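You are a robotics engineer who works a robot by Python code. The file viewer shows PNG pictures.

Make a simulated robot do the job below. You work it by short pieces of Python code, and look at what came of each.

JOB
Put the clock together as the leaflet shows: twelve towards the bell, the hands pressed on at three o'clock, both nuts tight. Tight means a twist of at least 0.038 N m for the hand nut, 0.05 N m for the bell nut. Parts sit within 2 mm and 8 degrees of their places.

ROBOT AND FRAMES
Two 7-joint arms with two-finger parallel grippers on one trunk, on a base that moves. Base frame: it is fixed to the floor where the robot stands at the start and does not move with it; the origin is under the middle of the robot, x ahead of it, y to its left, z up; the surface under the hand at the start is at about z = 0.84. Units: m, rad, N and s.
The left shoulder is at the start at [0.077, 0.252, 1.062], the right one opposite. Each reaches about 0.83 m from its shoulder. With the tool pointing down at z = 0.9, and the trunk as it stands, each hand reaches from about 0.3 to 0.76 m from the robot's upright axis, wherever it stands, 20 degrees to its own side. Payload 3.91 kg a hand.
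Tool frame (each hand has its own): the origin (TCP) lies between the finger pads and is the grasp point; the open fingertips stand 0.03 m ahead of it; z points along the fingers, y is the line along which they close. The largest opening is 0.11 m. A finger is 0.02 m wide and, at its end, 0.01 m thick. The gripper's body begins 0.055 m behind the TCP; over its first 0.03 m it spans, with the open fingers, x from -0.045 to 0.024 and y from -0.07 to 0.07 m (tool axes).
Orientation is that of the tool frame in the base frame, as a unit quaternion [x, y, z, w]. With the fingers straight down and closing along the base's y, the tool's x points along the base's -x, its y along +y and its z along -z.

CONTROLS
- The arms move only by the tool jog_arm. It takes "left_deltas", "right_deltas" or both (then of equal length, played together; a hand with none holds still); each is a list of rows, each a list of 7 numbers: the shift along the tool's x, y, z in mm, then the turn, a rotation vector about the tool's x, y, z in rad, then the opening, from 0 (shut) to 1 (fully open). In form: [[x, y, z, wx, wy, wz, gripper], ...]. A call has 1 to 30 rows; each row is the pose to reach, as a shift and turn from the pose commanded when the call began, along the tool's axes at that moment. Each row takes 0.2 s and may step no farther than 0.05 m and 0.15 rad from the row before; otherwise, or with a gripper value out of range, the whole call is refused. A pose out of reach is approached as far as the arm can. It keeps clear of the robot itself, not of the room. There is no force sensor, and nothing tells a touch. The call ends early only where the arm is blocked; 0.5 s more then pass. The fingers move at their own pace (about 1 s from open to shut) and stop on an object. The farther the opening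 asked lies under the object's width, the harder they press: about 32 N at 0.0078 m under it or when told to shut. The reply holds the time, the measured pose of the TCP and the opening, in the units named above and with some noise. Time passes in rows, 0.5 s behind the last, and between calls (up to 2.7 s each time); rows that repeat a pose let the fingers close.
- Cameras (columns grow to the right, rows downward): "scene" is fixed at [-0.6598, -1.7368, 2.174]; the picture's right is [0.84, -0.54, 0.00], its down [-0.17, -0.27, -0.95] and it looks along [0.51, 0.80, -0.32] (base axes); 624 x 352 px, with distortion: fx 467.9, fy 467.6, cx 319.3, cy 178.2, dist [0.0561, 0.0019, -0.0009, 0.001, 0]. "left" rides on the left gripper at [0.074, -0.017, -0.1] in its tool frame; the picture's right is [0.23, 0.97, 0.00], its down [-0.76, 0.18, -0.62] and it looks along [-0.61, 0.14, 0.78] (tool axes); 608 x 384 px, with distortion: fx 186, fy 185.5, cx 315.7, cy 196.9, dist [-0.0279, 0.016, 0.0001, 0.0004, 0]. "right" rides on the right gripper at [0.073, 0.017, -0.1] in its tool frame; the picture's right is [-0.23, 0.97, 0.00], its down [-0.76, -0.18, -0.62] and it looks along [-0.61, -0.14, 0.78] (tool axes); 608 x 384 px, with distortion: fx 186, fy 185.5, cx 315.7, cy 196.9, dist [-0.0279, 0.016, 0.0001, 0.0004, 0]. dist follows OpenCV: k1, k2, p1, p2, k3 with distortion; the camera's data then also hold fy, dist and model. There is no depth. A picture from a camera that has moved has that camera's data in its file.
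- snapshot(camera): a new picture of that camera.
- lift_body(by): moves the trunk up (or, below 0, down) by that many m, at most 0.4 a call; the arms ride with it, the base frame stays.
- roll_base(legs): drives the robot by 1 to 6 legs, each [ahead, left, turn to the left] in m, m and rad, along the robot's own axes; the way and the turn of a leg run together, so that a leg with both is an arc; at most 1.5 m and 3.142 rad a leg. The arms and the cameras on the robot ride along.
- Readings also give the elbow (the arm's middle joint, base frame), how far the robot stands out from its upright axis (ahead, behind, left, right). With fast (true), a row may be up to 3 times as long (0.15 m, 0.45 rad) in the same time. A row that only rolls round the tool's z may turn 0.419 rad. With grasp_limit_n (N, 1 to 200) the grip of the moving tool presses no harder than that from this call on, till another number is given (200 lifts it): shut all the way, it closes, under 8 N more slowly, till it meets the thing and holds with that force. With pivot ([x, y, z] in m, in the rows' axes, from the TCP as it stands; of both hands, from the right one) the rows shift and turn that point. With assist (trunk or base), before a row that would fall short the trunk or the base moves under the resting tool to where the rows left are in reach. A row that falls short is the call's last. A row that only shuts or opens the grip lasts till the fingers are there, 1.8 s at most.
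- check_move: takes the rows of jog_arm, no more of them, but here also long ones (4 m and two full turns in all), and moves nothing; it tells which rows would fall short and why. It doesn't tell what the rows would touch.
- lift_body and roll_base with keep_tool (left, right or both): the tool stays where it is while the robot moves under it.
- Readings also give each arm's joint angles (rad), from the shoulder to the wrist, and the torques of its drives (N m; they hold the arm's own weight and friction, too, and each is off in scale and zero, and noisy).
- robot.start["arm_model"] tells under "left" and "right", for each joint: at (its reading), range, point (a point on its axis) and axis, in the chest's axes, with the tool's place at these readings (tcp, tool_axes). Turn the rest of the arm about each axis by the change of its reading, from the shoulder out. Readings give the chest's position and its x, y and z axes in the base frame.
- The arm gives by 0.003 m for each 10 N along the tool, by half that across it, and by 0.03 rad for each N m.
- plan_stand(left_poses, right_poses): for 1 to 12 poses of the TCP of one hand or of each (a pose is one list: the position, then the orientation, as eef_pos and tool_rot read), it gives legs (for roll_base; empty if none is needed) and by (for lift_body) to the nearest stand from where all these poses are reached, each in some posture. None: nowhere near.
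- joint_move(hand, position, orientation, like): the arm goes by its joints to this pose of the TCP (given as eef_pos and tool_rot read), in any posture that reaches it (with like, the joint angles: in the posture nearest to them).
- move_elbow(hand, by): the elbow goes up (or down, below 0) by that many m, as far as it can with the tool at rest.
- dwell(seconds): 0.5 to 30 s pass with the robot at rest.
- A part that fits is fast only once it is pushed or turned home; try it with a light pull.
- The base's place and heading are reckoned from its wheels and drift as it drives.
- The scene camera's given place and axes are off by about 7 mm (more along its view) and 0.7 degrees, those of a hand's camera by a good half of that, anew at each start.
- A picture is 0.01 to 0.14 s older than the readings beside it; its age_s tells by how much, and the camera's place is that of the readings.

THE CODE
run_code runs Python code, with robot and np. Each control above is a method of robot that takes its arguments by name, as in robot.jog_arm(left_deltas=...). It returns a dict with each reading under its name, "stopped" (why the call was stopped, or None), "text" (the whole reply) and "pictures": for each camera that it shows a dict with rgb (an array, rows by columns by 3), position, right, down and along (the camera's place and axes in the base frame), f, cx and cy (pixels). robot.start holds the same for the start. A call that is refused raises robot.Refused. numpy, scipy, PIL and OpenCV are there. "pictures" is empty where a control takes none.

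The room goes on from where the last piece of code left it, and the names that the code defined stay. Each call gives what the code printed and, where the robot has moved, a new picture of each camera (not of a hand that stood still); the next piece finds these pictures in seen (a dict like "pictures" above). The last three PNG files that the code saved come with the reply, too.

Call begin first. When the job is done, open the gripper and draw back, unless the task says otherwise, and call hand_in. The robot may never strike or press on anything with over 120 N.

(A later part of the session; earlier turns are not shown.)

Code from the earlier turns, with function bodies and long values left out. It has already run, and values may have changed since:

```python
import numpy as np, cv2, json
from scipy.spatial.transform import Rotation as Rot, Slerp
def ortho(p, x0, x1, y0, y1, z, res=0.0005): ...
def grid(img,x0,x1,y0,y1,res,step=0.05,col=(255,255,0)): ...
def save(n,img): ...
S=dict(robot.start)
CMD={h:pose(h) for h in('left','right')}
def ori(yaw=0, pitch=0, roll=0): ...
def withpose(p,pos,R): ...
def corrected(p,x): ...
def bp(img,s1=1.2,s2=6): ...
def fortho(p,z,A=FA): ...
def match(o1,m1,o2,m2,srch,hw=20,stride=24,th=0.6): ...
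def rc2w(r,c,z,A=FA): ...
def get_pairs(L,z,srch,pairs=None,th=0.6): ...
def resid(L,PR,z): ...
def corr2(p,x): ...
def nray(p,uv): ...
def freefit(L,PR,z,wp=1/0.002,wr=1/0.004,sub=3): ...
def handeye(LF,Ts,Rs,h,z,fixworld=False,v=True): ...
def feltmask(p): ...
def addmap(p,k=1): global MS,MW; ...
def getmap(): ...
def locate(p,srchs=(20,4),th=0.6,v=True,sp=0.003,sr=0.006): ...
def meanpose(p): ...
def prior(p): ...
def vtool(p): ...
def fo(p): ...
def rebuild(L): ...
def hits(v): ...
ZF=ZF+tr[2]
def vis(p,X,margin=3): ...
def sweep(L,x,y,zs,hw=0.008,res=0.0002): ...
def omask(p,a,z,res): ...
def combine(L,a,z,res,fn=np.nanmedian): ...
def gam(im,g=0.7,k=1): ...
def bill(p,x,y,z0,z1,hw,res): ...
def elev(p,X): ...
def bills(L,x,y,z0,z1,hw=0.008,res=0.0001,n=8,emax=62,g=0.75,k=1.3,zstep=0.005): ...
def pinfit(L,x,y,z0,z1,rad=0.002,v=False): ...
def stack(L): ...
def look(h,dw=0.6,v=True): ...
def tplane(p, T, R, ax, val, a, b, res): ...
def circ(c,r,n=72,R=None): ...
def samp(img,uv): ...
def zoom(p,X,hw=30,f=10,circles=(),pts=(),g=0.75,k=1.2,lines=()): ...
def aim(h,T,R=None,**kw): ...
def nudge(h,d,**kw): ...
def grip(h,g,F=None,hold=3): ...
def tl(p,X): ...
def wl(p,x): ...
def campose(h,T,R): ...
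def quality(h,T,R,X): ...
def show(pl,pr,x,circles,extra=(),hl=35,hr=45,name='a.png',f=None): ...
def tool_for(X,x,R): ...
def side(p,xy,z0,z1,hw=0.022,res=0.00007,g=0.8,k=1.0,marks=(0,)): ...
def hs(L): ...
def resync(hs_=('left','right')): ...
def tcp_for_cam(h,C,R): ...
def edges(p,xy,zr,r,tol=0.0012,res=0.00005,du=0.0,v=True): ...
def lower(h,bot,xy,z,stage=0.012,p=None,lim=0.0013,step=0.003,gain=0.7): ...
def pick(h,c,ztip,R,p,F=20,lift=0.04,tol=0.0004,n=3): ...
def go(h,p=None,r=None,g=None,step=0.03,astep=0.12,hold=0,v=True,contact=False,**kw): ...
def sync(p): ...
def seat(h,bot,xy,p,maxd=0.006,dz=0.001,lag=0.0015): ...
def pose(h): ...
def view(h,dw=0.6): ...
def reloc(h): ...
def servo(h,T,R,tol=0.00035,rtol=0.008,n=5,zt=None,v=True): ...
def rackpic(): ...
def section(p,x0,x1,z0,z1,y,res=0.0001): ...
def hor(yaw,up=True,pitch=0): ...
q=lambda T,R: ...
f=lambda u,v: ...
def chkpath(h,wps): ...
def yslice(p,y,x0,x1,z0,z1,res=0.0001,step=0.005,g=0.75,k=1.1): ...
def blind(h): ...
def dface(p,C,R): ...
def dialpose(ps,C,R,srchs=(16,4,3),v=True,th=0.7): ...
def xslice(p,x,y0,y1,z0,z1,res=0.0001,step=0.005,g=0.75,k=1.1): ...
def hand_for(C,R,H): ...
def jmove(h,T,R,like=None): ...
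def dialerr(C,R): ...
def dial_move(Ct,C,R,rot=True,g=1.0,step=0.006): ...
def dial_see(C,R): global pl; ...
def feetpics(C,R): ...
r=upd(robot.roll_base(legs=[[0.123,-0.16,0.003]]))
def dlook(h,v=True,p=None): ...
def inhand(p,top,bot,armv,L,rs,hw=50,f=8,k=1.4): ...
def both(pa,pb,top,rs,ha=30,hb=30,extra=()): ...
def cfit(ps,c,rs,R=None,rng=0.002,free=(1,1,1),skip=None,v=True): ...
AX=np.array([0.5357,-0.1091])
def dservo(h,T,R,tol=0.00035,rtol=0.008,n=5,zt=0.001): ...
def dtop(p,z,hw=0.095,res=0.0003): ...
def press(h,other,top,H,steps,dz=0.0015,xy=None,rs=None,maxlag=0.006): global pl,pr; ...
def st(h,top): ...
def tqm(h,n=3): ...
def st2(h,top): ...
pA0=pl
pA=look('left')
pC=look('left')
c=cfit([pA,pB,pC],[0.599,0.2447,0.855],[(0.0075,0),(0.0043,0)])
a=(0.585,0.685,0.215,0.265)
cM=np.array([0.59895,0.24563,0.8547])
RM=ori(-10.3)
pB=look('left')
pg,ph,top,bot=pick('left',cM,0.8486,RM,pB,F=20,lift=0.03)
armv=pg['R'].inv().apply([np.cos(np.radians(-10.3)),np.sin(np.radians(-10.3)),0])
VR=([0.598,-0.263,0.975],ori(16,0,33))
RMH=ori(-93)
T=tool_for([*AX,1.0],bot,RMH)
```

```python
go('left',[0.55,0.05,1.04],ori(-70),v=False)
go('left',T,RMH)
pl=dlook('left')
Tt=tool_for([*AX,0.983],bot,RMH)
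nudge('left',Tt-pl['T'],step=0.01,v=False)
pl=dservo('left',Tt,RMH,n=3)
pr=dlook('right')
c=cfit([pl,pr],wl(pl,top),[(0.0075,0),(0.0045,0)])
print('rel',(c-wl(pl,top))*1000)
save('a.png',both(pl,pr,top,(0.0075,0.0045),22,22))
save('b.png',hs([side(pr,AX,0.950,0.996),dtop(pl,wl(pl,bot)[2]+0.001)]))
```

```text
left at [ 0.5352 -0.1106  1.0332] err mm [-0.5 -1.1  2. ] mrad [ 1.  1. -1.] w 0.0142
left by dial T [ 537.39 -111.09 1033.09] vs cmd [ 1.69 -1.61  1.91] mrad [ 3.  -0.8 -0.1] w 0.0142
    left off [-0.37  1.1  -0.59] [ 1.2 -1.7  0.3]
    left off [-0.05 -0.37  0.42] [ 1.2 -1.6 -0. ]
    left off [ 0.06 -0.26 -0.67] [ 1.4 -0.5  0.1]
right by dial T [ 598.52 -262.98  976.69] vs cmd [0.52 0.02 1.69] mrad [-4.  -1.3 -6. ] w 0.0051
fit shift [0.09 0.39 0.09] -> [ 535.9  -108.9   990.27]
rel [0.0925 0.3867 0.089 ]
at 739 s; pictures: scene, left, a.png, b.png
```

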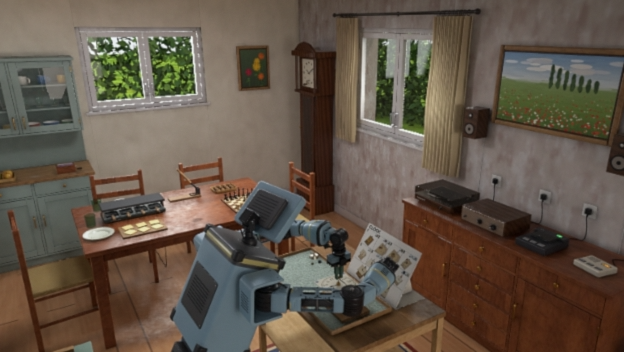

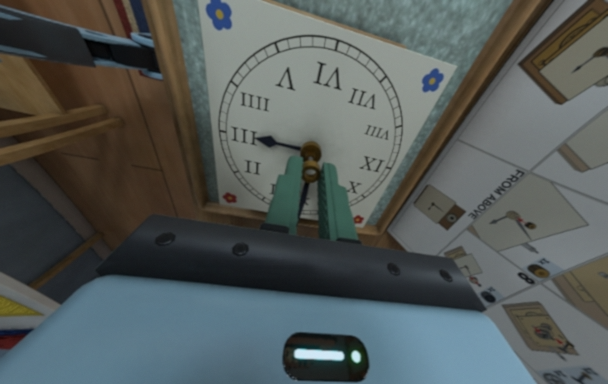

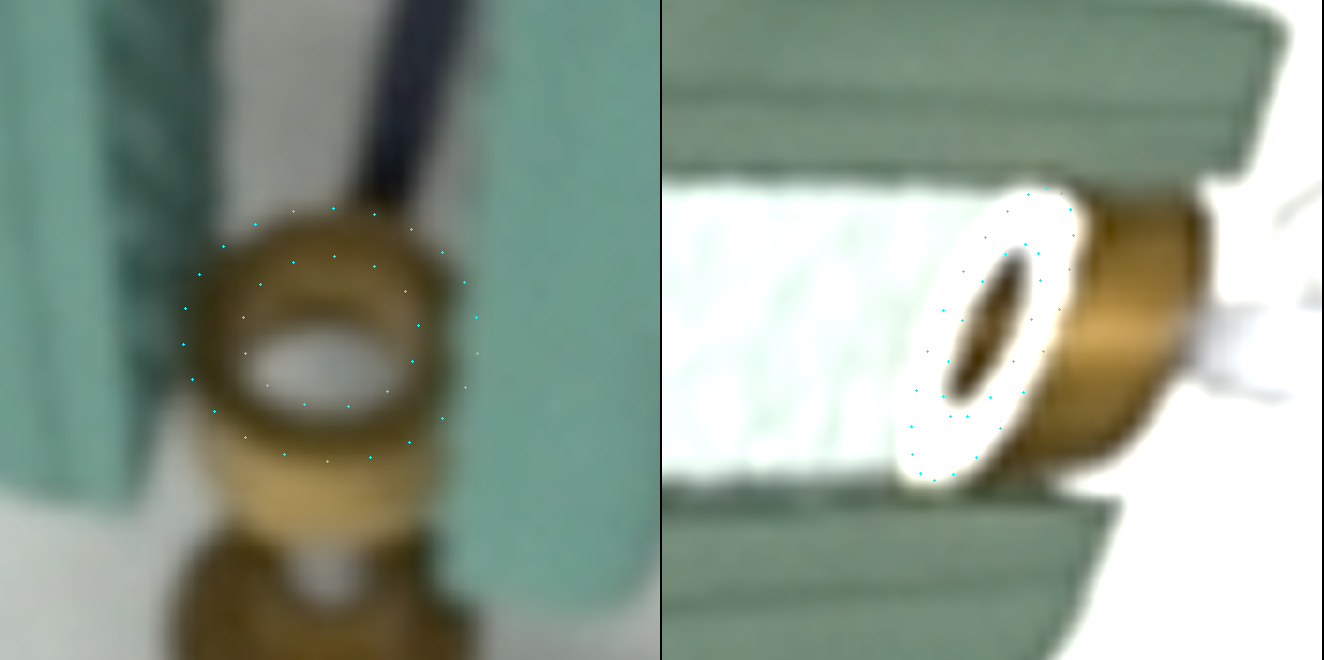

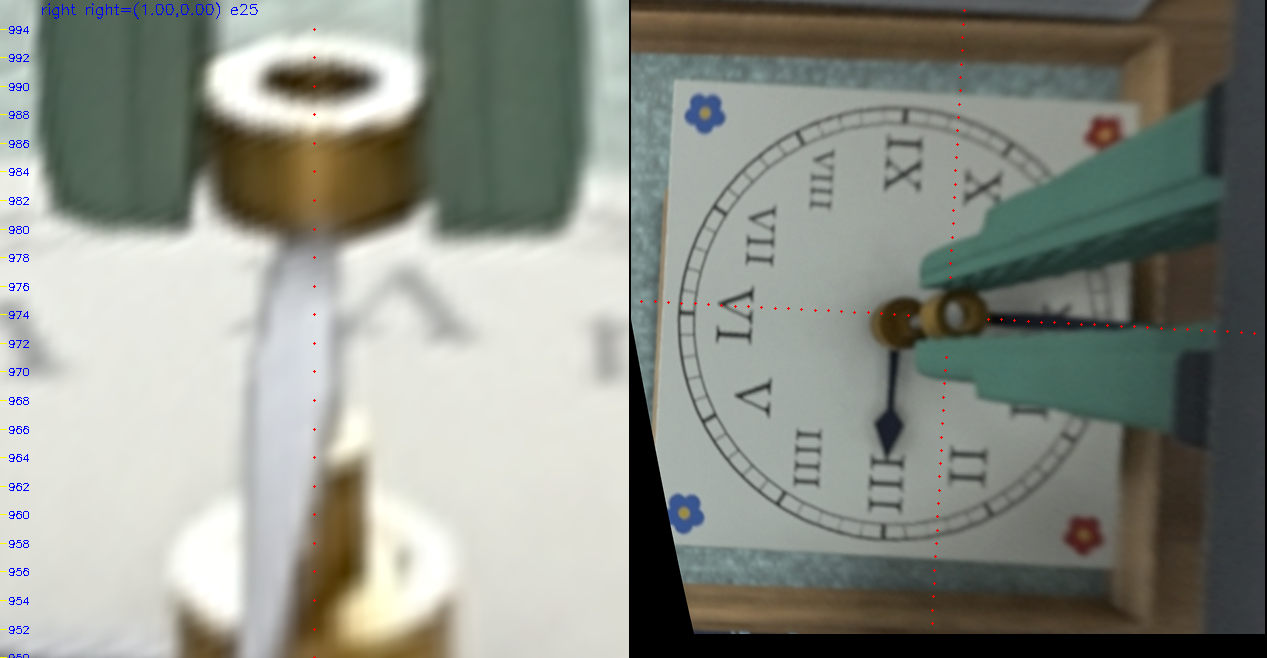

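```python
top=top+pl['R'].inv().apply([0.00005,0.0002,0]);bot=top+[0,0,0.008]
AXc=np.array([0.53575,-0.10905])
nudge('left',[0,0,-0.007],step=0.003,v=False);pl=st2('left',top)
Tt=tool_for([*AXc,0.968],bot,RMH)
nudge('left',Tt-pl['T'],step=0.003,v=False)
pl=dservo('left',Tt,RMH,n=4,tol=0.0003)
pl=st2('left',top)
pr=dlook('right')
save('b.png',hs([side(pr,AX,0.950,0.986,k=0.9,g=1),side(pl,AX,0.950,0.986,k=1.3)]))
```

```text
top [  0.38   0.14 983.08] vs cmd [ 1.72 -1.34  1.04] tq [17.5  1.8  5.1 -1.2 -0.1 -0. ] w 0.0142
    left off [ 0.34 -0.03  0.48] [ 1.3 -1.2  0.2]
    left off [ 0.34 -0.02  0.53] [ 1.1 -1.3  0.2]
    left off [ 0.31 -0.07  0.5 ] [ 1.4 -1.4  0.2]
    left off [-0.38  0.06  0.02] [ 1.3 -1.7  0.3]
top [ -0.32   0.14 976.03] vs cmd [ 1.85 -1.34  1.9 ] tq [17.4  1.8  5.3 -1.  -0.1 -0. ] w 0.0142
right by dial T [ 598.44 -262.95  976.66] vs cmd [0.44 0.05 1.66] mrad [-3.9 -1.4 -6.4] w 0.0051
at 748 s; pictures: scene, left, b.png
```

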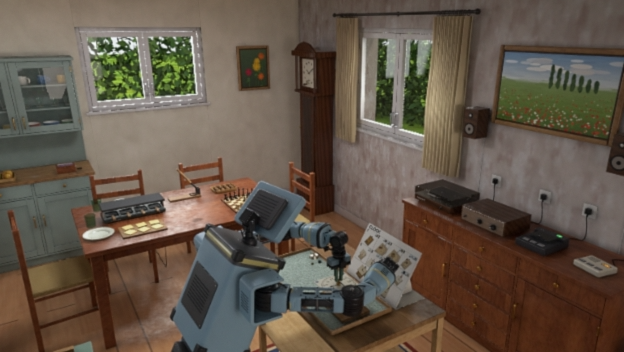

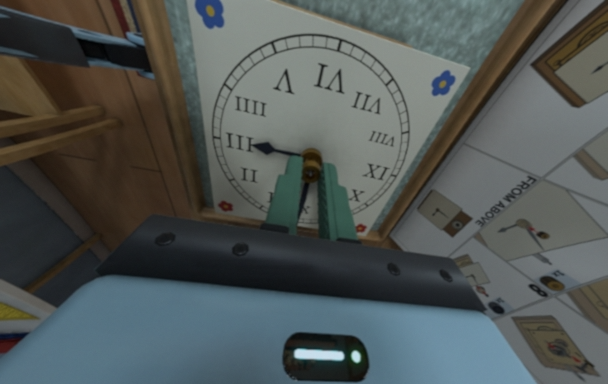

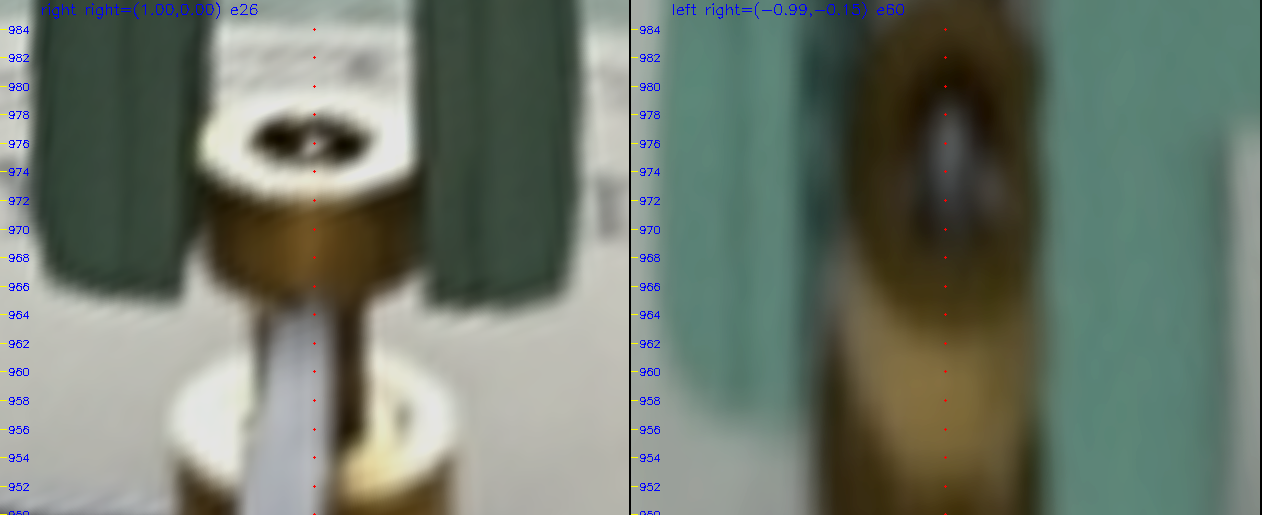

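```python
def down(h,top,ds,base,lim):
    for d in ds:
        nudge(h,[0,0,-d/1000],step=0.0007,v=False,contact=True);p=st2(h,top)
        if (p['T']-CMD[h][0])[2]*1000>base+lim: print('resists');break
    return p
pl=down('left',top,[1.5,1.5,1,1,1.5,1.5],1.5,1.3)
```

```text
top [ -0.84  -0.72 974.47] vs cmd [ 1.34 -2.21  1.84] tq [17.5  1.8  5.1 -1.  -0.1 -0. ] w 0.0142
top [ -0.56  -0.27 972.96] vs cmd [ 1.6  -1.76  1.83] tq [17.3  1.6  5.1 -0.9 -0.1 -0. ] w 0.0142
top [ -0.6   -0.28 971.81] vs cmd [ 1.56 -1.77  1.68] tq [17.5  1.5  5.  -1.  -0.1 -0. ] w 0.0142
top [ -0.58  -0.28 970.75] vs cmd [ 1.59 -1.79  1.62] tq [17.2  1.5  5.3 -1.1 -0.1 -0. ] w 0.0142
top [ -0.89   0.27 968.72] vs cmd [ 1.3  -1.22  1.09] tq [17.5  1.4  5.3 -1.  -0.1 -0. ] w 0.0142
top [ -0.1   -0.25 967.65] vs cmd [ 2.07 -1.73  1.51] tq [17.6  1.5  5.1 -1.1 -0.1  0.1] w 0.0142
at 763 s; pictures: scene, left
```

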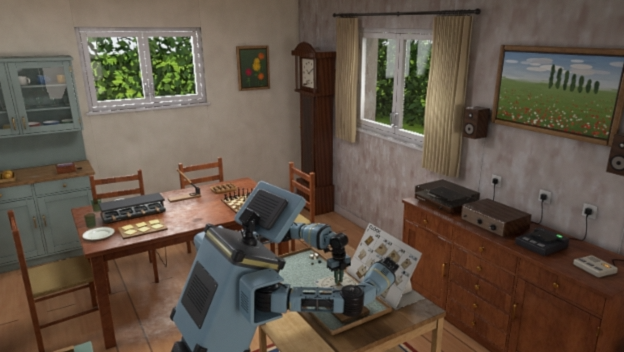

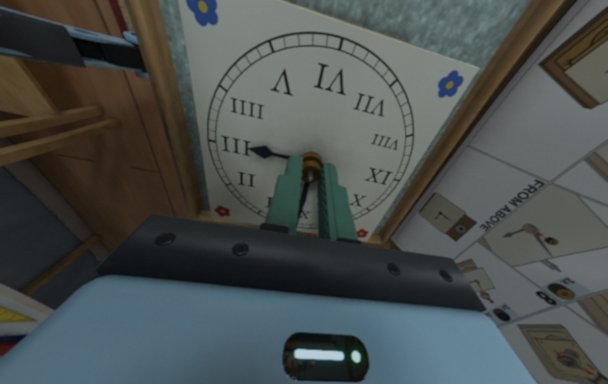

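```python
pl=down('left',top,[1,1,1,1,1.5,1.5],1.5,4.0)
pr=dlook('right')
save('b.png',hs([side(pr,AX,0.945,0.981,k=0.9,g=1),dtop(pl,wl(pl,bot)[2]+0.001)]))
```

```text
top [ -0.11  -0.27 966.6 ] vs cmd [ 2.06 -1.74  1.46] tq [17.4  1.4  5.2 -0.8 -0.1 -0. ] w 0.0142
top [ -0.86   0.25 965.56] vs cmd [ 1.3  -1.23  1.43] tq [17.4  1.5  5.2 -0.7 -0.1 -0.1] w 0.0142
top [ -0.02  -0.05 965.19] vs cmd [ 2.11 -1.57  2.06] tq [16.1  1.3  4.7 -0.5  0.1 -0.1] w 0.0142
top [ -0.01   0.01 965.37] vs cmd [ 2.12 -1.48  3.23] tq [15.6  1.3  4.1 -0.7 -0.  -0. ] w 0.0142
left at [ 0.533  -0.1098  0.9888] err mm [-0.4 -1.5  4.8] mrad [ 1. -1. -1.] w 0.0142
top [ -0.02   0.02 965.36] vs cmd [ 2.11 -1.45  4.73] tq [14.8  1.   3.9 -0.4 -0.  -0. ] w 0.0142
left at [ 0.5329 -0.1098  0.9888] err mm [-0.5 -1.5  6.3] mrad [-1. -1.  2.] w 0.0142
top [ -0.03   0.01 965.35] vs cmd [ 2.08 -1.47  6.21] tq [12.9  0.8  3.   0.3  0.4 -0.6] w 0.0142
resists
right by dial T [ 598.21 -263.    976.88] vs cmd [0.21 0.   1.88] mrad [-3.8 -1.7 -6.1] w 0.0051
at 777 s; pictures: scene, b.png
```

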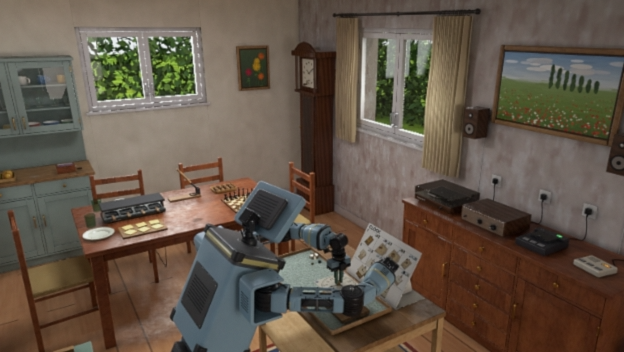

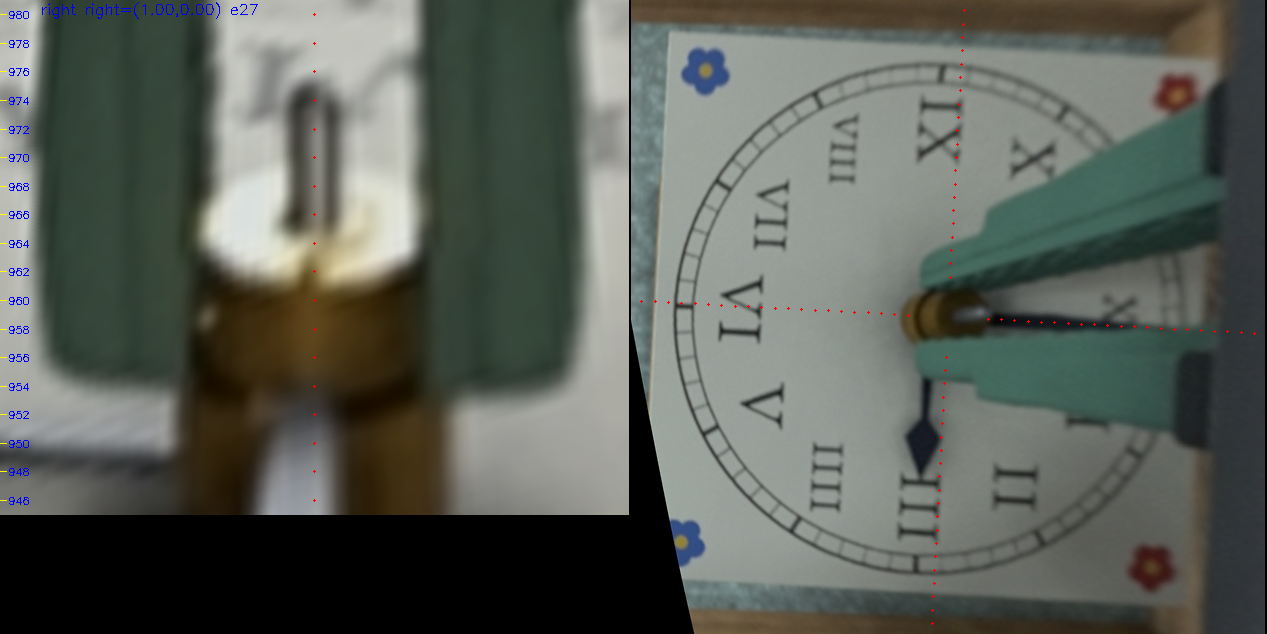

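```python
nudge('left',[0,0,0.0042],step=0.0015,v=False,contact=True);pl=st2('left',top)
grip('left',0.27)
nudge('left',[0,0,0.035],step=0.005,v=False)
pl=dlook('left');pr=dlook('right')
save('b.png',hs([side(pr,AX,0.942,0.981,k=0.9,g=1),dtop(pl,0.9585)]))
```

```text
top [ -0.01   0.04 965.51] vs cmd [ 2.17 -1.5   2.17] tq [16.3  0.9  4.6 -0.8 -0.   0.1] w 0.0142
left width 0.0291
left by dial T [ 534.6  -109.69 1023.06] vs cmd [ 1.2  -1.44  1.39] mrad [ 3.2 -1.9  0.4] w 0.0291
right by dial T [ 598.56 -262.95  976.66] vs cmd [0.56 0.05 1.66] mrad [-3.9 -1.4 -6.2] w 0.0051
at 784 s; pictures: scene, left, b.png
```

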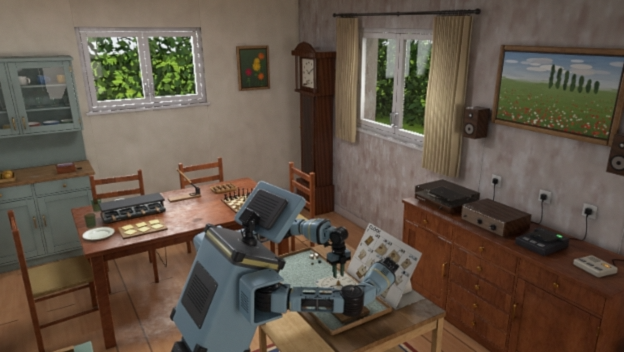

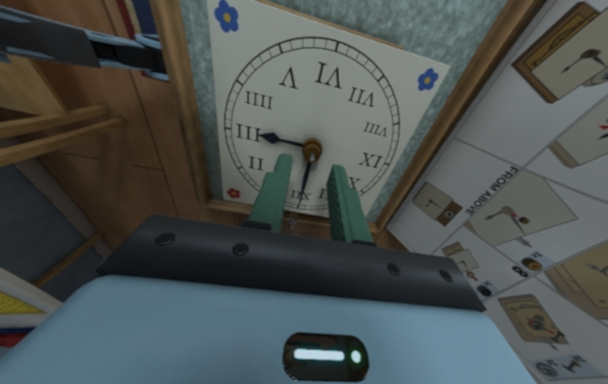

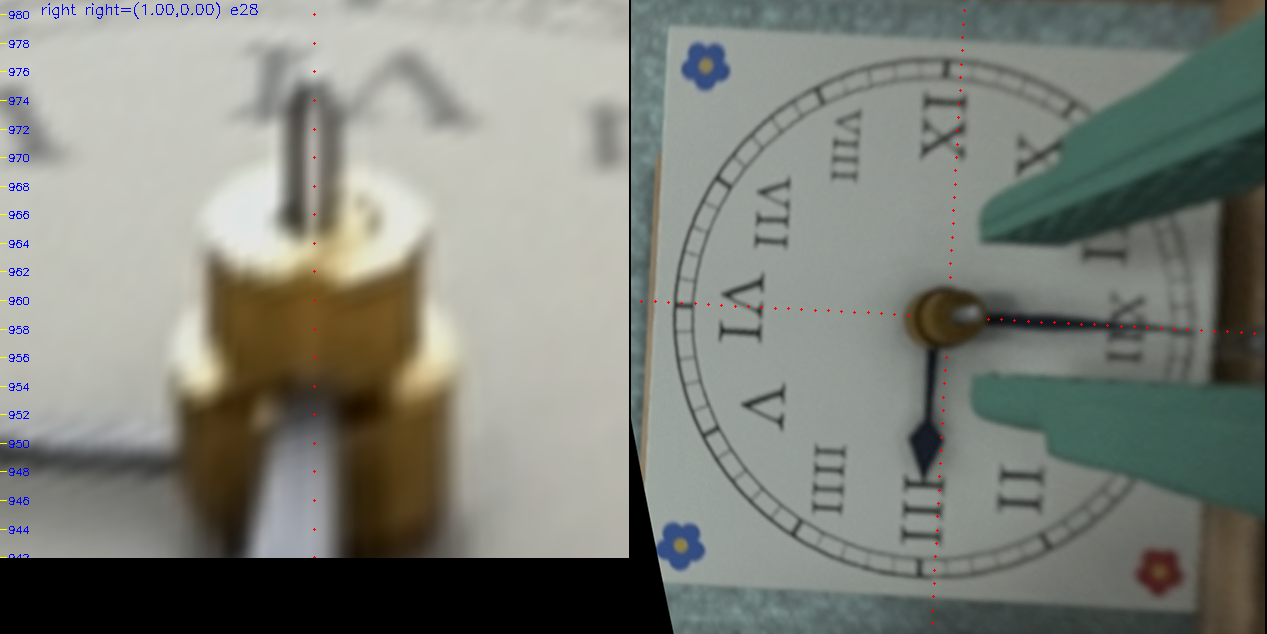

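```python
Tc=np.array([AX[0],AX[1],0.998])
print(chkpath('left',[(Tc,ori(y)) for y in(-93,-130,-175,-200)]))
print(chkpath('left',[(Tc,ori(y)) for y in(-93,-45,0,45,70,90,110)]))
print(S['left_joint angles'],[j['range'] for j in robot.start['arm_model']['left']['joints']] if 'joints' in robot.start['arm_model']['left'] else robot.start['arm_model']['left'].keys())
go('left',[0.55,0.05,1.04],ori(-70),v=False)
go('left',[0.60,0.25,0.98],ori(-10),v=False)
go('left',[0.625,0.282,0.895],ori(0,30),g=0.45,v=False);pC=look('left')
go('left',[0.645,0.281,0.90],ori(0),v=False);pB=look('left')
cN=np.array([0.6365,0.283,0.857]);cK=np.array([0.683,0.278,0.857])
save('a.png',stack([hs([zoom(p_,c_,20,13,[(c_,r_)],k=1.5) for p_ in(pB,pC)]) for c_,r_ in((cN,0.007),(cK,0.01))]))
```

```text
7 rows: every row is in reach
12 rows: left hand would fall short: row 11, 12 (row 11: joint 7 at its end (1 is at the shoulder); short by 0.0 m and 0.541 rad; another posture of the arm reaches the last pose; with assist the robot looks for a place from which the rows are in reach)
[2.21, -0.124, -1.599, 1.04, 1.745, -1.618, -0.456] dict_keys(['at', 'range', 'point', 'axis', 'slides', 'tcp', 'tool_axes'])
left seen T [627.35 279.55 896.99] vs cmd [ 2.35 -2.45  1.99] mrad [1.6 1.8 0.8] n 499 sd [0.03 0.02 0.03] w 0.0493
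left seen T [648.1  279.02 903.08] vs cmd [ 3.1  -1.98  3.08] mrad [ 5.3  4.8 -4.4] n 477 sd [0.06 0.03 0.02] w 0.0493
at 792 s; pictures: scene, left, a.png
```

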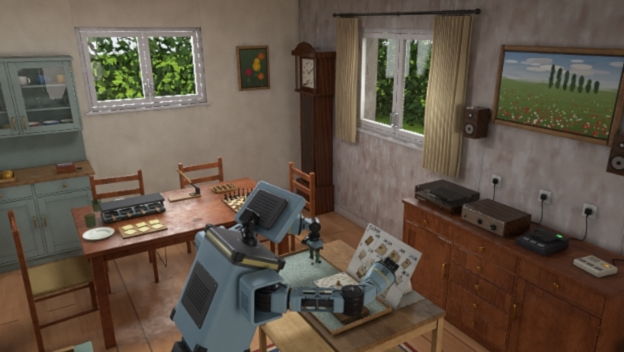

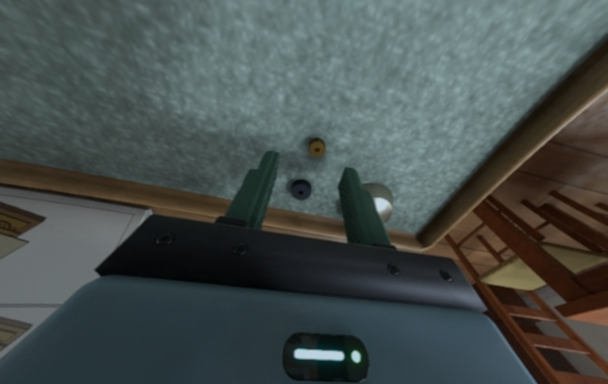

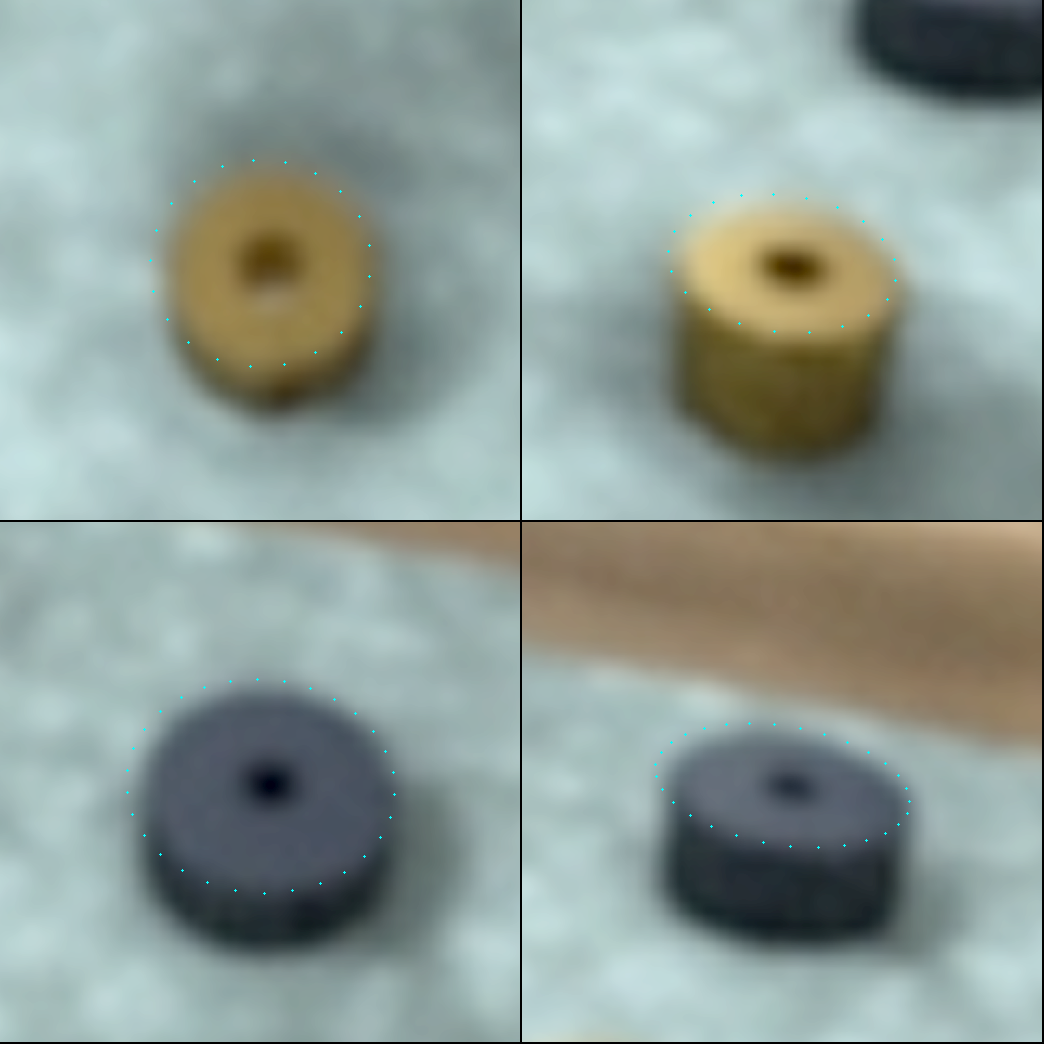

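```python
print(np.round(robot.start['arm_model']['left']['range'],2).tolist(),np.round(robot.start['arm_model']['right']['range'],2).tolist())
cN=cfit([pB,pC],cN,[(0.0068,0),(0.002,0)]);cK=cfit([pB,pC],cK,[(0.0097,0),(0.002,0)])
save('c.png',stack([hs([zoom(p_,c_,15,13,[(c_,r_),(c_,0.002),([c_[0],c_[1],ZF],r_,(255,0,0))],k=1.5) for p_ in(pB,pC)]) for c_,r_ in((cN,0.0068),(cK,0.0097))]))
RN=ori(-10)
go('left',[cN[0]-0.0025,cN[1]+0.002,0.895],RN,g=0.27,v=False);pB=look('left')
pg,ph,top,bot=pick('left',cN,0.8495,RN,pB,F=12,lift=0.03)
save('b.png',hs([zoom(p_,wl(p_,top),22,14,[(wl(p_,top),0.0068),(wl(p_,top),0.002)],k=1.5) for p_ in (pg,ph)]))
```

```text
[[-1.15, 2.97], [-0.4, 2.57], [-2.57, 2.57], [0.03, 2.51], [-2.86, 2.86], [-2.01, 2.01], [-3.0, 3.0]] [[-1.15, 2.97], [-0.4, 2.57], [-2.57, 2.57], [0.03, 2.51], [-2.86, 2.86], [-2.01, 2.01], [-3.0, 3.0]]
fit shift [ 0.26 -0.59 -0.63] -> [636.76 282.41 856.37]
fit shift [ 0.33 -0.67 -0.62] -> [683.33 277.33 856.38]
left seen T [636.71 282.64 898.1 ] vs cmd [ 2.46 -1.77  3.1 ] mrad [ 6.3  2.5 -2.4] n 529 sd [0.04 0.02 0.02] w 0.0292
    left off [ 0.07  0.2  -0.48] [ 6.4  2.2 -2.6] n 418
left width 0.0131
left seen T [636.85 282.71 878.59] vs cmd [ 2.56 -1.48  2.69] mrad [ 6.4  1.9 -2.6] n 427 sd [0.04 0.02 0.02] w 0.0131
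top [-0.022  -0.4402 22.2127] bot [-0.0504 -0.4975 31.7368]
left seen T [637.39 282.26 908.44] vs cmd [ 3.09 -1.92  2.54] mrad [ 4.9  2.7 -2.9] n 606 sd [0.05 0.03 0.02] w 0.0131
at 799 s; pictures: scene, left, c.png, b.png
```

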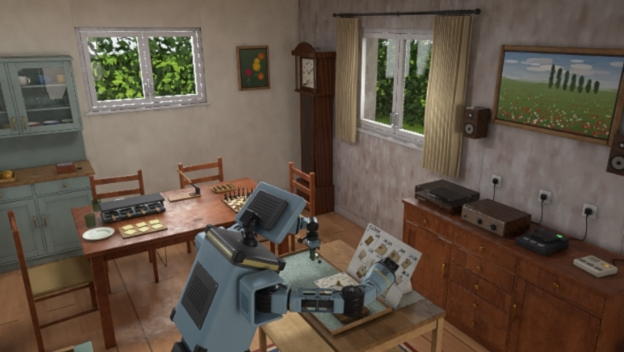

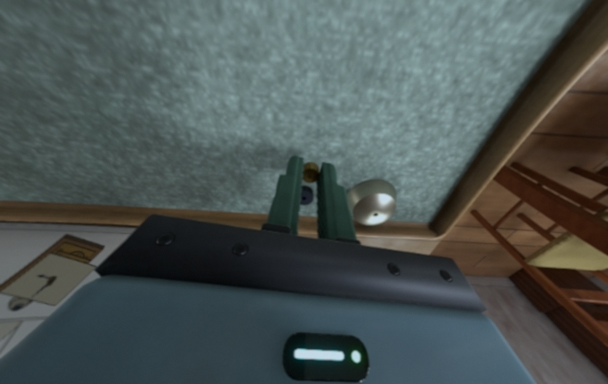

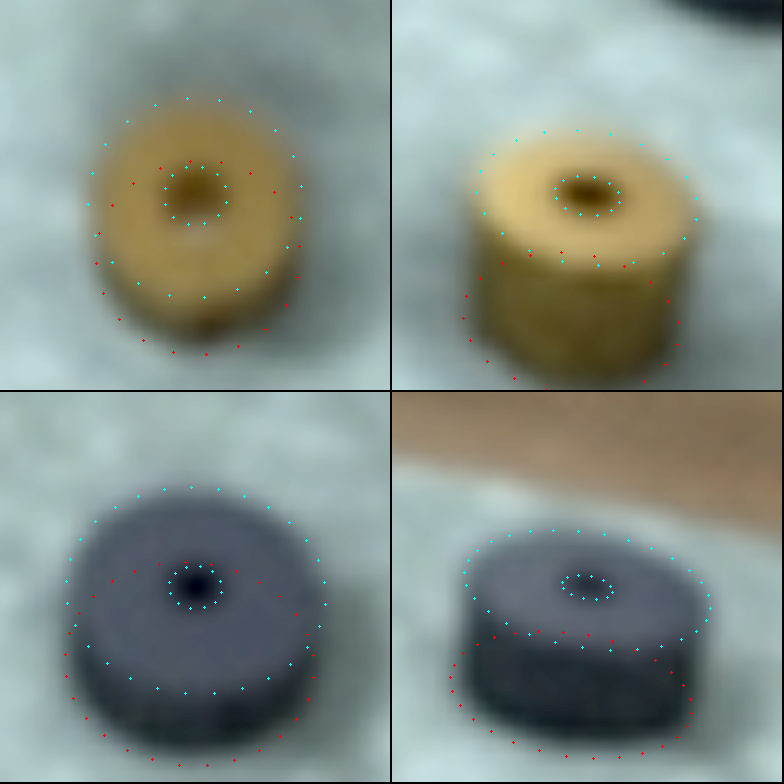

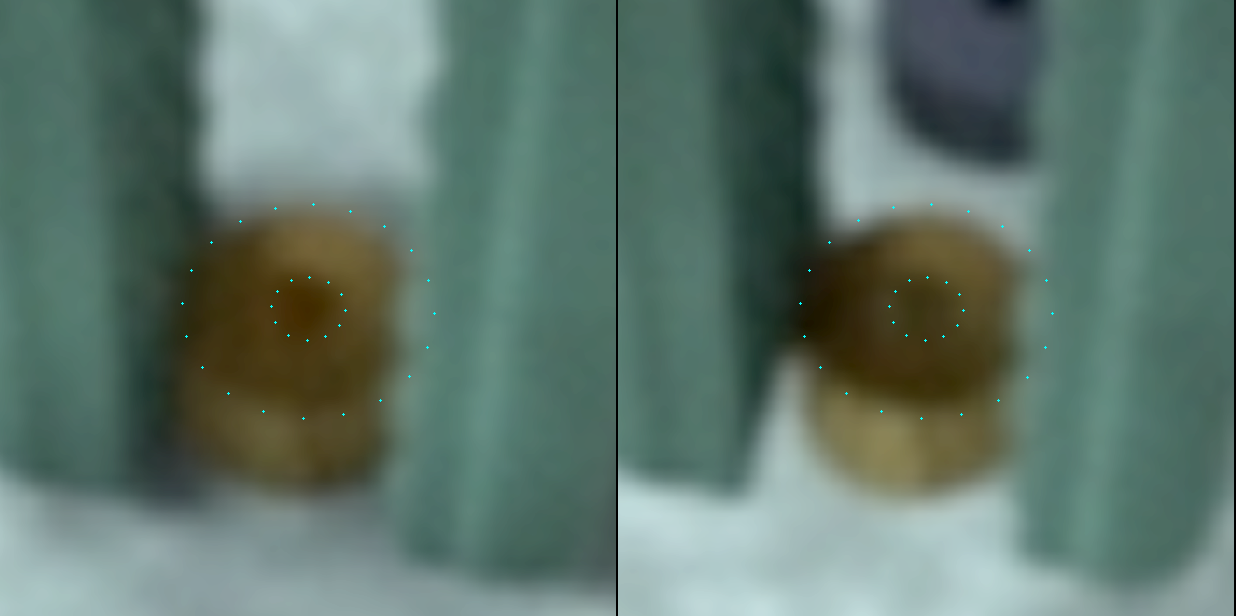

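```python
top[1]=-0.0001;bot=top+[0,0,0.0093]
go('left',[0.60,0.22,1.04],ori(-20),v=False)
go('left',[0.55,0.05,1.04],ori(-70),v=False)
go('left',tool_for([*AX,0.997],bot,RMH),RMH)
pl=dlook('left')
Tt=tool_for([*AXc,0.982],bot,RMH)
nudge('left',Tt-pl['T'],step=0.01,v=False)
pl=dlook('left');pr=dlook('right')
c=cfit([pl,pr],wl(pl,top),[(0.0068,0),(0.002,0)],rng=0.001)
print('rel',(c-wl(pl,top))*1000,'top',(wl(pl,top)-[*AX,0])*1000)
save('a.png',hs([zoom(pl,c,22,14,[(c,0.0068),(c,0.002)],k=1.4),zoom(pr,c,22,14,[(c,0.0068),(c,0.002),(c-[0,0,0.009],0.0068,(255,0,0))],k=0.9,g=1)]))
save('b.png',hs([side(pr,AX,0.960,0.998,k=0.9,g=1)]))
```

```text
left at [ 0.5343 -0.1105  1.0274] err mm [-1.5 -1.4 -1.1] mrad [ 6. -0.  2.] w 0.0131
left by dial T [ 537.74 -110.05 1028.81] vs cmd [ 1.94 -0.96  0.3 ] mrad [ 5.5  0.1 -5. ] w 0.0131
left by dial T [ 535.18 -109.37 1013.91] vs cmd [ 1.27 -1.3   0.7 ] mrad [ 6.2  1.2 -4.3] w 0.0131
right by dial T [ 598.54 -262.94  976.63] vs cmd [0.54 0.06 1.63] mrad [-3.9 -1.5 -6.3] w 0.0051
fit shift [-0.04  0.26  0.53] -> [ 535.02 -108.99  992.23]
rel [-0.0379  0.2576  0.5333] top [ -0.6466  -0.1471 991.7012]
at 807 s; pictures: scene, left, a.png, b.png
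```

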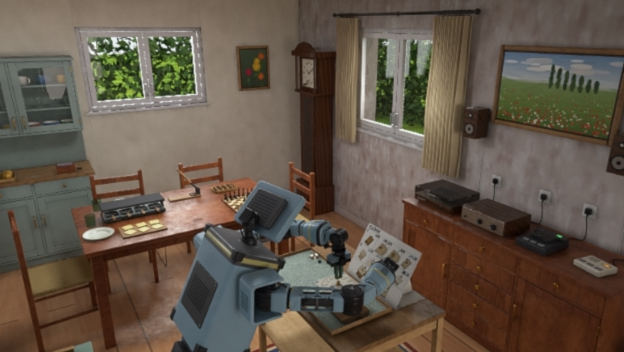

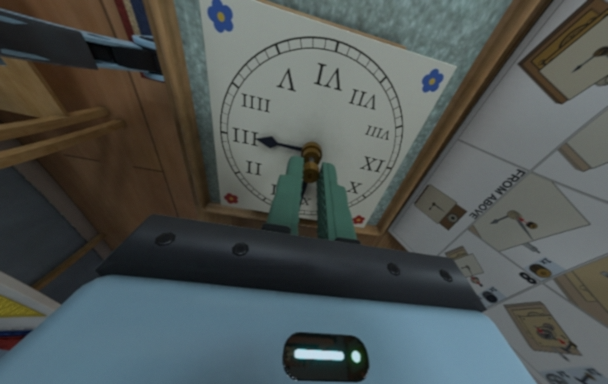

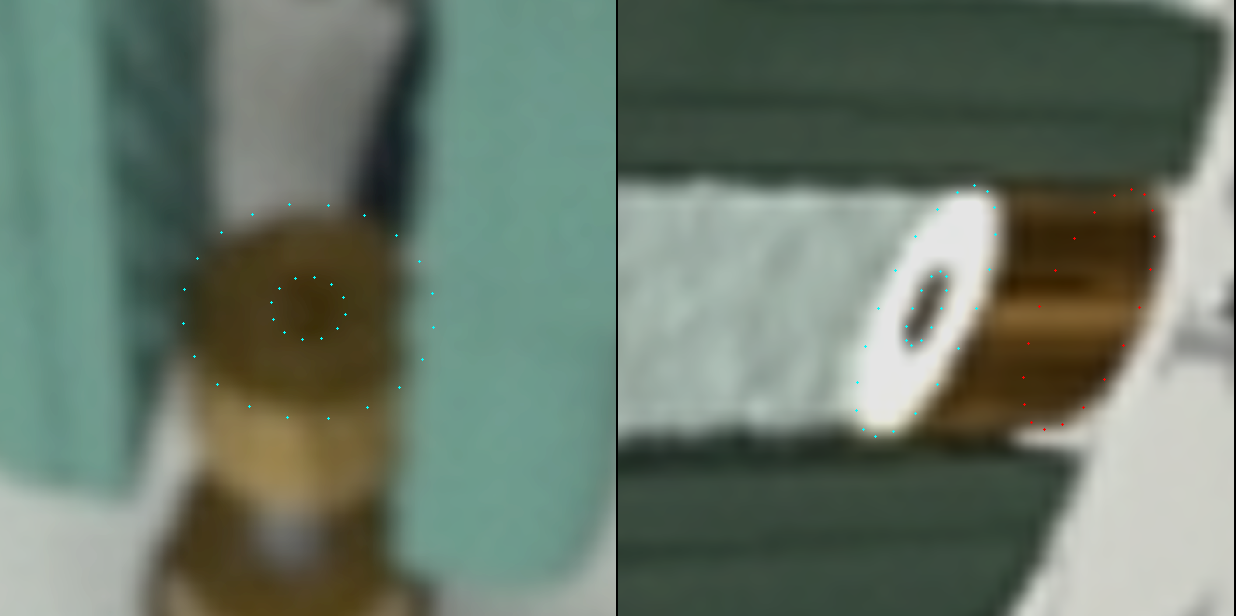

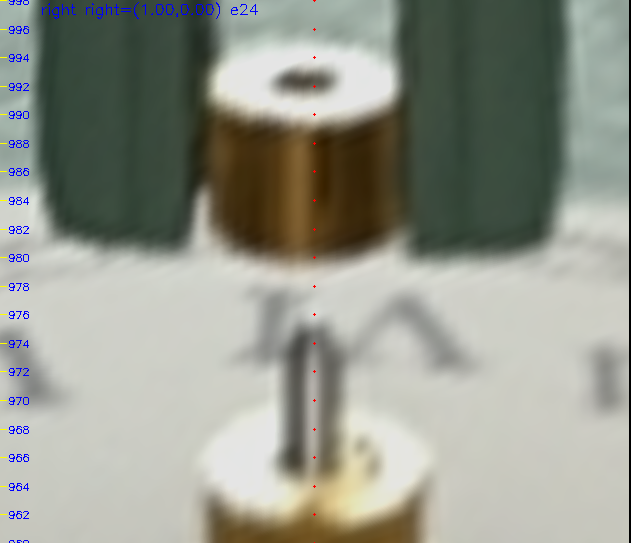

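```python
top=tl(pl,c);bot=top+[0,0,0.010];print(top*1000)
go('right',[0.598,-0.285,0.972],ori(16,0,38))
Tc=np.array([AX[0],AX[1],1.0])
print(chkpath('left',[(Tc,ori(y)) for y in(-93,-45,0,45)]))
print(chkpath('left',[(Tc,ori(y)) for y in(-93,-140,-180,-220,-250,-280)]))
```

```text
[ 0.2362 -0.1532 21.681 ]
right at [ 0.5967 -0.2865  0.9734] err mm [-1.3 -1.5  1.4] mrad [-3. -1.  2.] w 0.0051
8 rows: every row is in reach
12 rows: left hand would fall short: row 10, 11, 12 (row 10: joint 7 at its end (1 is at the shoulder); short by 0.0 m and 0.192 rad; another posture of the arm reaches the last pose; with assist the robot looks for a place from which the rows are in reach)
at 808 s; pictures: scene, right
```

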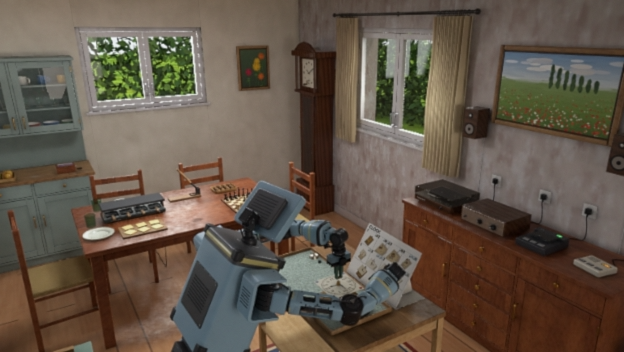

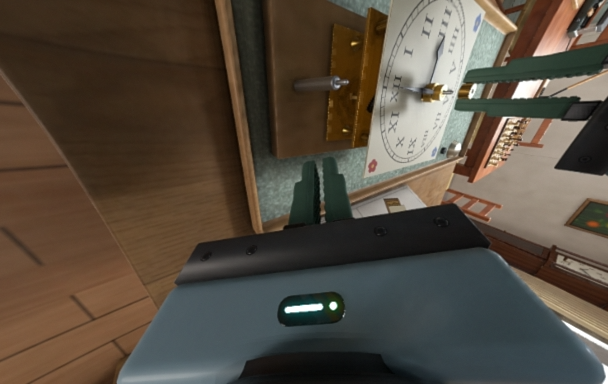

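```python
def turn(h,yaw,d=(0,0,0),astep=0.12,hold=0,g=None):
    # roll about the vertical, in pieces under 90 deg
    r0=CMD[h][1];y0=YAW[h];n=max(1,int(np.ceil(abs(yaw-y0)/90)));p0=CMD[h][0].copy()
    for k in range(1,n+1):
        r=go(h,p0+np.array(d)*k/n,Rot.from_euler('z',(yaw-y0)*k/n,degrees=True)*r0,g=g,astep=astep,v=False,contact=True,hold=hold)
    YAW[h]=yaw;return r
YAW={'left':-93,'right':0}
turn('left',45,astep=0.15)
WOB=[]
for y in(45,0,-45,-90,-135,-180,-225):
    if y!=45: r=turn('left',y)
    p=dlook('left',v=False);e=(wl(p,top)-[*CMD['left'][0][:2],CMD['left'][0][2]-top[2]])*1000
    WOB.append([y,*e]);print(y,np.round(e,2),'mrad',np.round((p['R']*CMD['left'][1].inv()).as_rotvec()*1000,1),'j',p['j'],'tq7',r['left_joint torques'][6] if y!=45 else '',np.round(tqm('left',3)[6],3))
```

```text
45 [ 2.37 -1.75  2.01] mrad [11.9  3.5  2.6] j [ 2.269 -0.133 -1.712  1.035  1.854 -1.55   1.936] tq7  0.063
0 [ 2.12 -1.91  1.35] mrad [6.2 3.9 0.5] j [ 2.255 -0.126 -1.662  1.045  1.808 -1.576  1.161] tq7 0.05 0.08
-45 [ 2.15 -1.13  0.55] mrad [ 6.9  3.4 -2. ] j [ 2.19  -0.124 -1.602  1.042  1.73  -1.609  0.379] tq7 0.11 0.073
-90 [ 2.2  -1.43  1.24] mrad [ 7.2  0.3 -0.8] j [ 2.194 -0.127 -1.58   1.037  1.714 -1.63  -0.405] tq7 0.02 0.07
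-135 [ 2.1  -1.    1.13] mrad [ 5.1 -3.3  0.3] j [ 2.164 -0.124 -1.555  1.04   1.681 -1.639 -1.187] tq7 0.12 0.077
-180 [ 2.51 -1.44  1.22] mrad [9.9 0.3 1.7] j [ 2.161 -0.131 -1.534  1.03   1.665 -1.66  -1.972] tq7 0.12 0.07
-225 [ 2.18 -1.17  1.83] mrad [ 6.6  4.7 -0.5] j [ 2.159 -0.127 -1.513  1.035  1.649 -1.674 -2.756] tq7 0.07 0.05
at 840 s; pictures: scene, left
```

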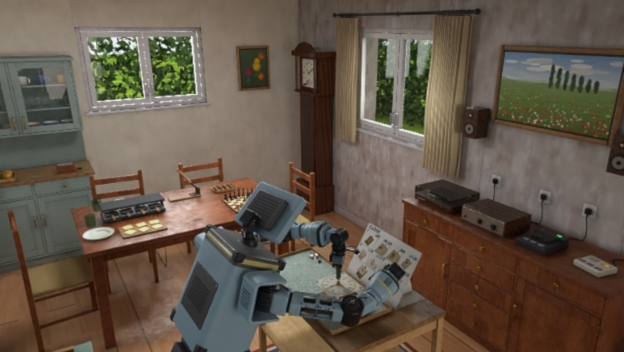

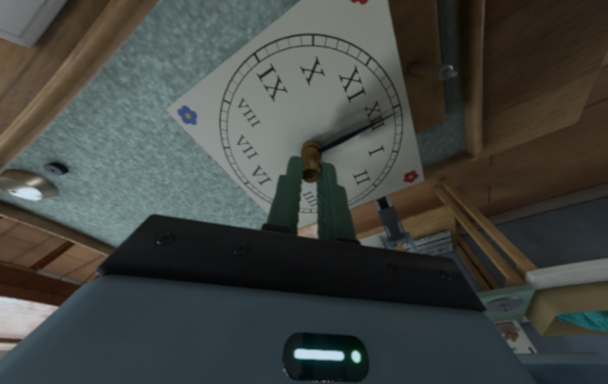

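```python
turn('left',45,astep=0.15)
R45=ori(45)
go('left',None,Rot.from_rotvec([-0.006,-0.001,0])*R45,v=False)
Tt=tool_for([*AXc,0.978],bot,R45)
pl=dlook('left');nudge('left',Tt-pl['T'],step=0.002,v=False)
pl=dservo('left',Tt,R45,n=4,tol=0.0003,rtol=0.015)
pl=st2('left',top)
base=(pl['T']-CMD['left'][0])[2]*1000
pl=down('left',top,[1.5,1,1,1,1,1],1.3,1.3)
pr=dlook('right')
save('b.png',hs([side(pr,AX,0.955,0.993,k=0.9,g=1),side(pl,AX,0.955,0.993,k=1.3)]))
```

```text
left by dial T [ 536.35 -109.72 1014.53] vs cmd [ 2.44 -1.65  1.32] mrad [ 6.8  6.4 -1.2] w 0.0131
    left off [-0.25 -0.3  -0.37] [ 0.8  5.4 -1.5]
    left off [ 0.3   0.67 -0.43] [ 0.2  5.9 -1.4]
    left off [0.08 0.3  0.55] [ 0.6  5.6 -1.3]
    left off [-0.29 -0.25  0.6 ] [ 0.8  4.6 -1.7]
top [ -0.3   -0.16 988.62] vs cmd [ 2.27 -1.51  1.79] tq [17.3  2.7  5.  -2.3 -0.1  0. ] w 0.0131
top [ -0.24  -0.15 986.43] vs cmd [ 2.35 -1.49  1.11] tq [17.2  2.4  4.9 -2.2 -0.1  0. ] w 0.0131
top [ -0.27  -0.16 985.39] vs cmd [ 2.32 -1.5   1.07] tq [17.3  2.6  5.1 -2.2 -0.1  0. ] w 0.0131
top [ -0.78  -0.95 984.34] vs cmd [ 1.81 -2.3   1.02] tq [17.2  2.6  5.  -2.1 -0.1  0.1] w 0.0131
top [ -0.32  -0.43 983.28] vs cmd [ 2.27 -1.77  0.95] tq [17.2  2.7  5.1 -2.1 -0.1  0. ] w 0.0131
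top [ -0.28  -0.39 982.13] vs cmd [ 2.28 -1.74  0.81] tq [17.3  2.8  5.2 -2.1 -0.1  0. ] w 0.0131
top [ -0.39   0.02 981.98] vs cmd [ 2.15 -1.31  1.65] tq [17.   2.1  5.  -1.9  0.2 -0.3] w 0.0131
right by dial T [ 598.85 -285.17  973.54] vs cmd [ 0.85 -0.17  1.54] mrad [-1.8 -2.   0.6] w 0.0051
at 870 s; pictures: scene, left, b.png
```

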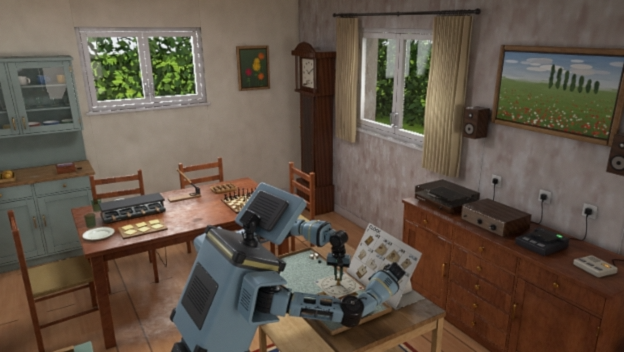

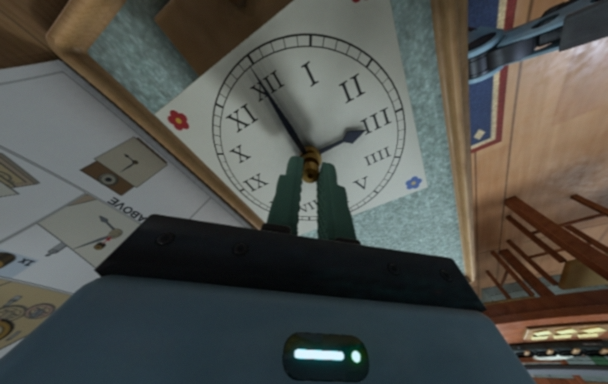

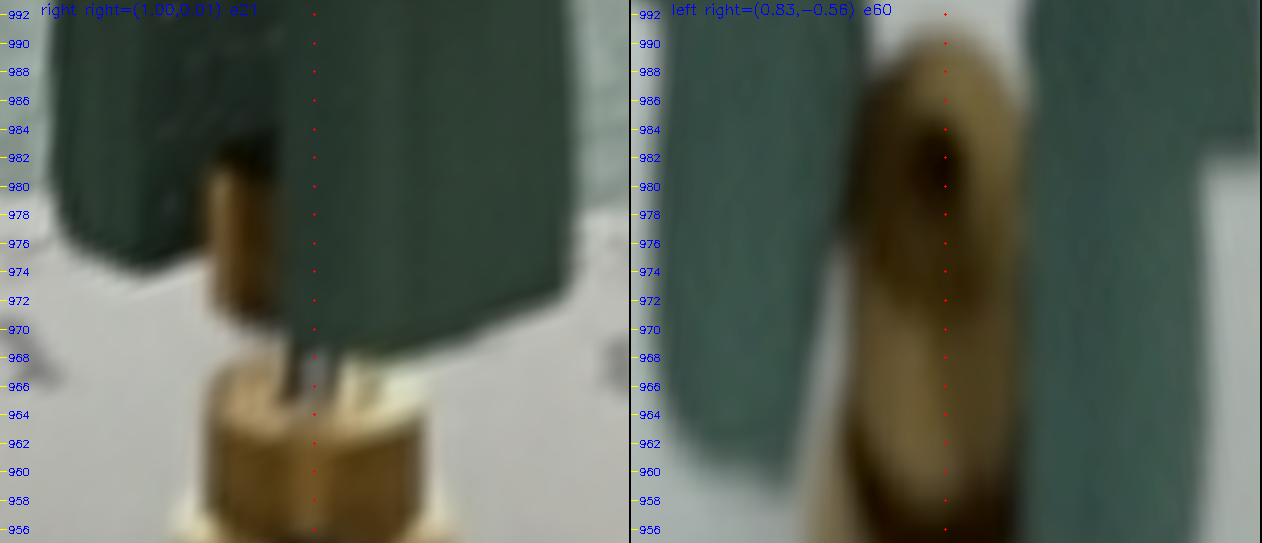

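```python
def st3(h,top,n=4,ax=None,lk=None):
    ax=AX if ax is None else ax
    p=(lk or dlook)(h,v=False);t=tqm(h,n);e=(p['T']-CMD[h][0])*1000
    print('yaw',YAW[h],'top',np.round((wl(p,top)-[*ax,0])*1000,2),'vs cmd',np.round(e,2),'yawerr',np.round((p['R']*CMD[h][1].inv()).as_rotvec()[2]*1000,1),'tq',np.round(t[:6],1),'t7 %.3f'%t[6],'w',p['w']);p['lag']=e[2];p['t7']=t[6];return p
nudge('left',[0.0002,0,-0.001],step=0.0007,v=False,contact=True);pl=st3('left',top)
for y in(0,-45,-90):
    turn('left',y);pl=st3('left',top)
pr=dlook('right')
save('b.png',hs([side(pr,AX,0.955,0.993,k=0.9,g=1),dtop(pl,0.9585)]))
```

```text
yaw 45 top [ -0.27  -0.05 980.76] vs cmd [ 2.1  -1.39  1.44] yawerr -1.4 tq [17.2  2.5  5.1 -2.1 -0.1 -0. ] t7 0.070 w 0.0131
yaw 0 top [  0.09  -0.33 979.04] vs cmd [ 2.7  -1.87 -0.29] yawerr -0.1 tq [19.3  2.9  6.1 -1.8  0.2 -0.7] t7 0.080 w 0.0131
yaw -45 top [  0.19  -0.44 981.08] vs cmd [ 2.92 -2.24  1.75] yawerr -4.1 tq [16.9  2.3  5.  -0.8  0.3 -0.7] t7 0.077 w 0.013
yaw -90 top [ -0.2   -0.18 980.98] vs cmd [ 2.26 -2.1   1.65] yawerr 3.5 tq [17.3  1.8  5.1 -0.8 -0.1  0. ] t7 0.092 w 0.0132
right by dial T [ 598.89 -285.27  973.55] vs cmd [ 0.89 -0.27  1.55] mrad [-1.7 -2.   0.5] w 0.0051
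at 887 s; pictures: scene, left, b.png
```

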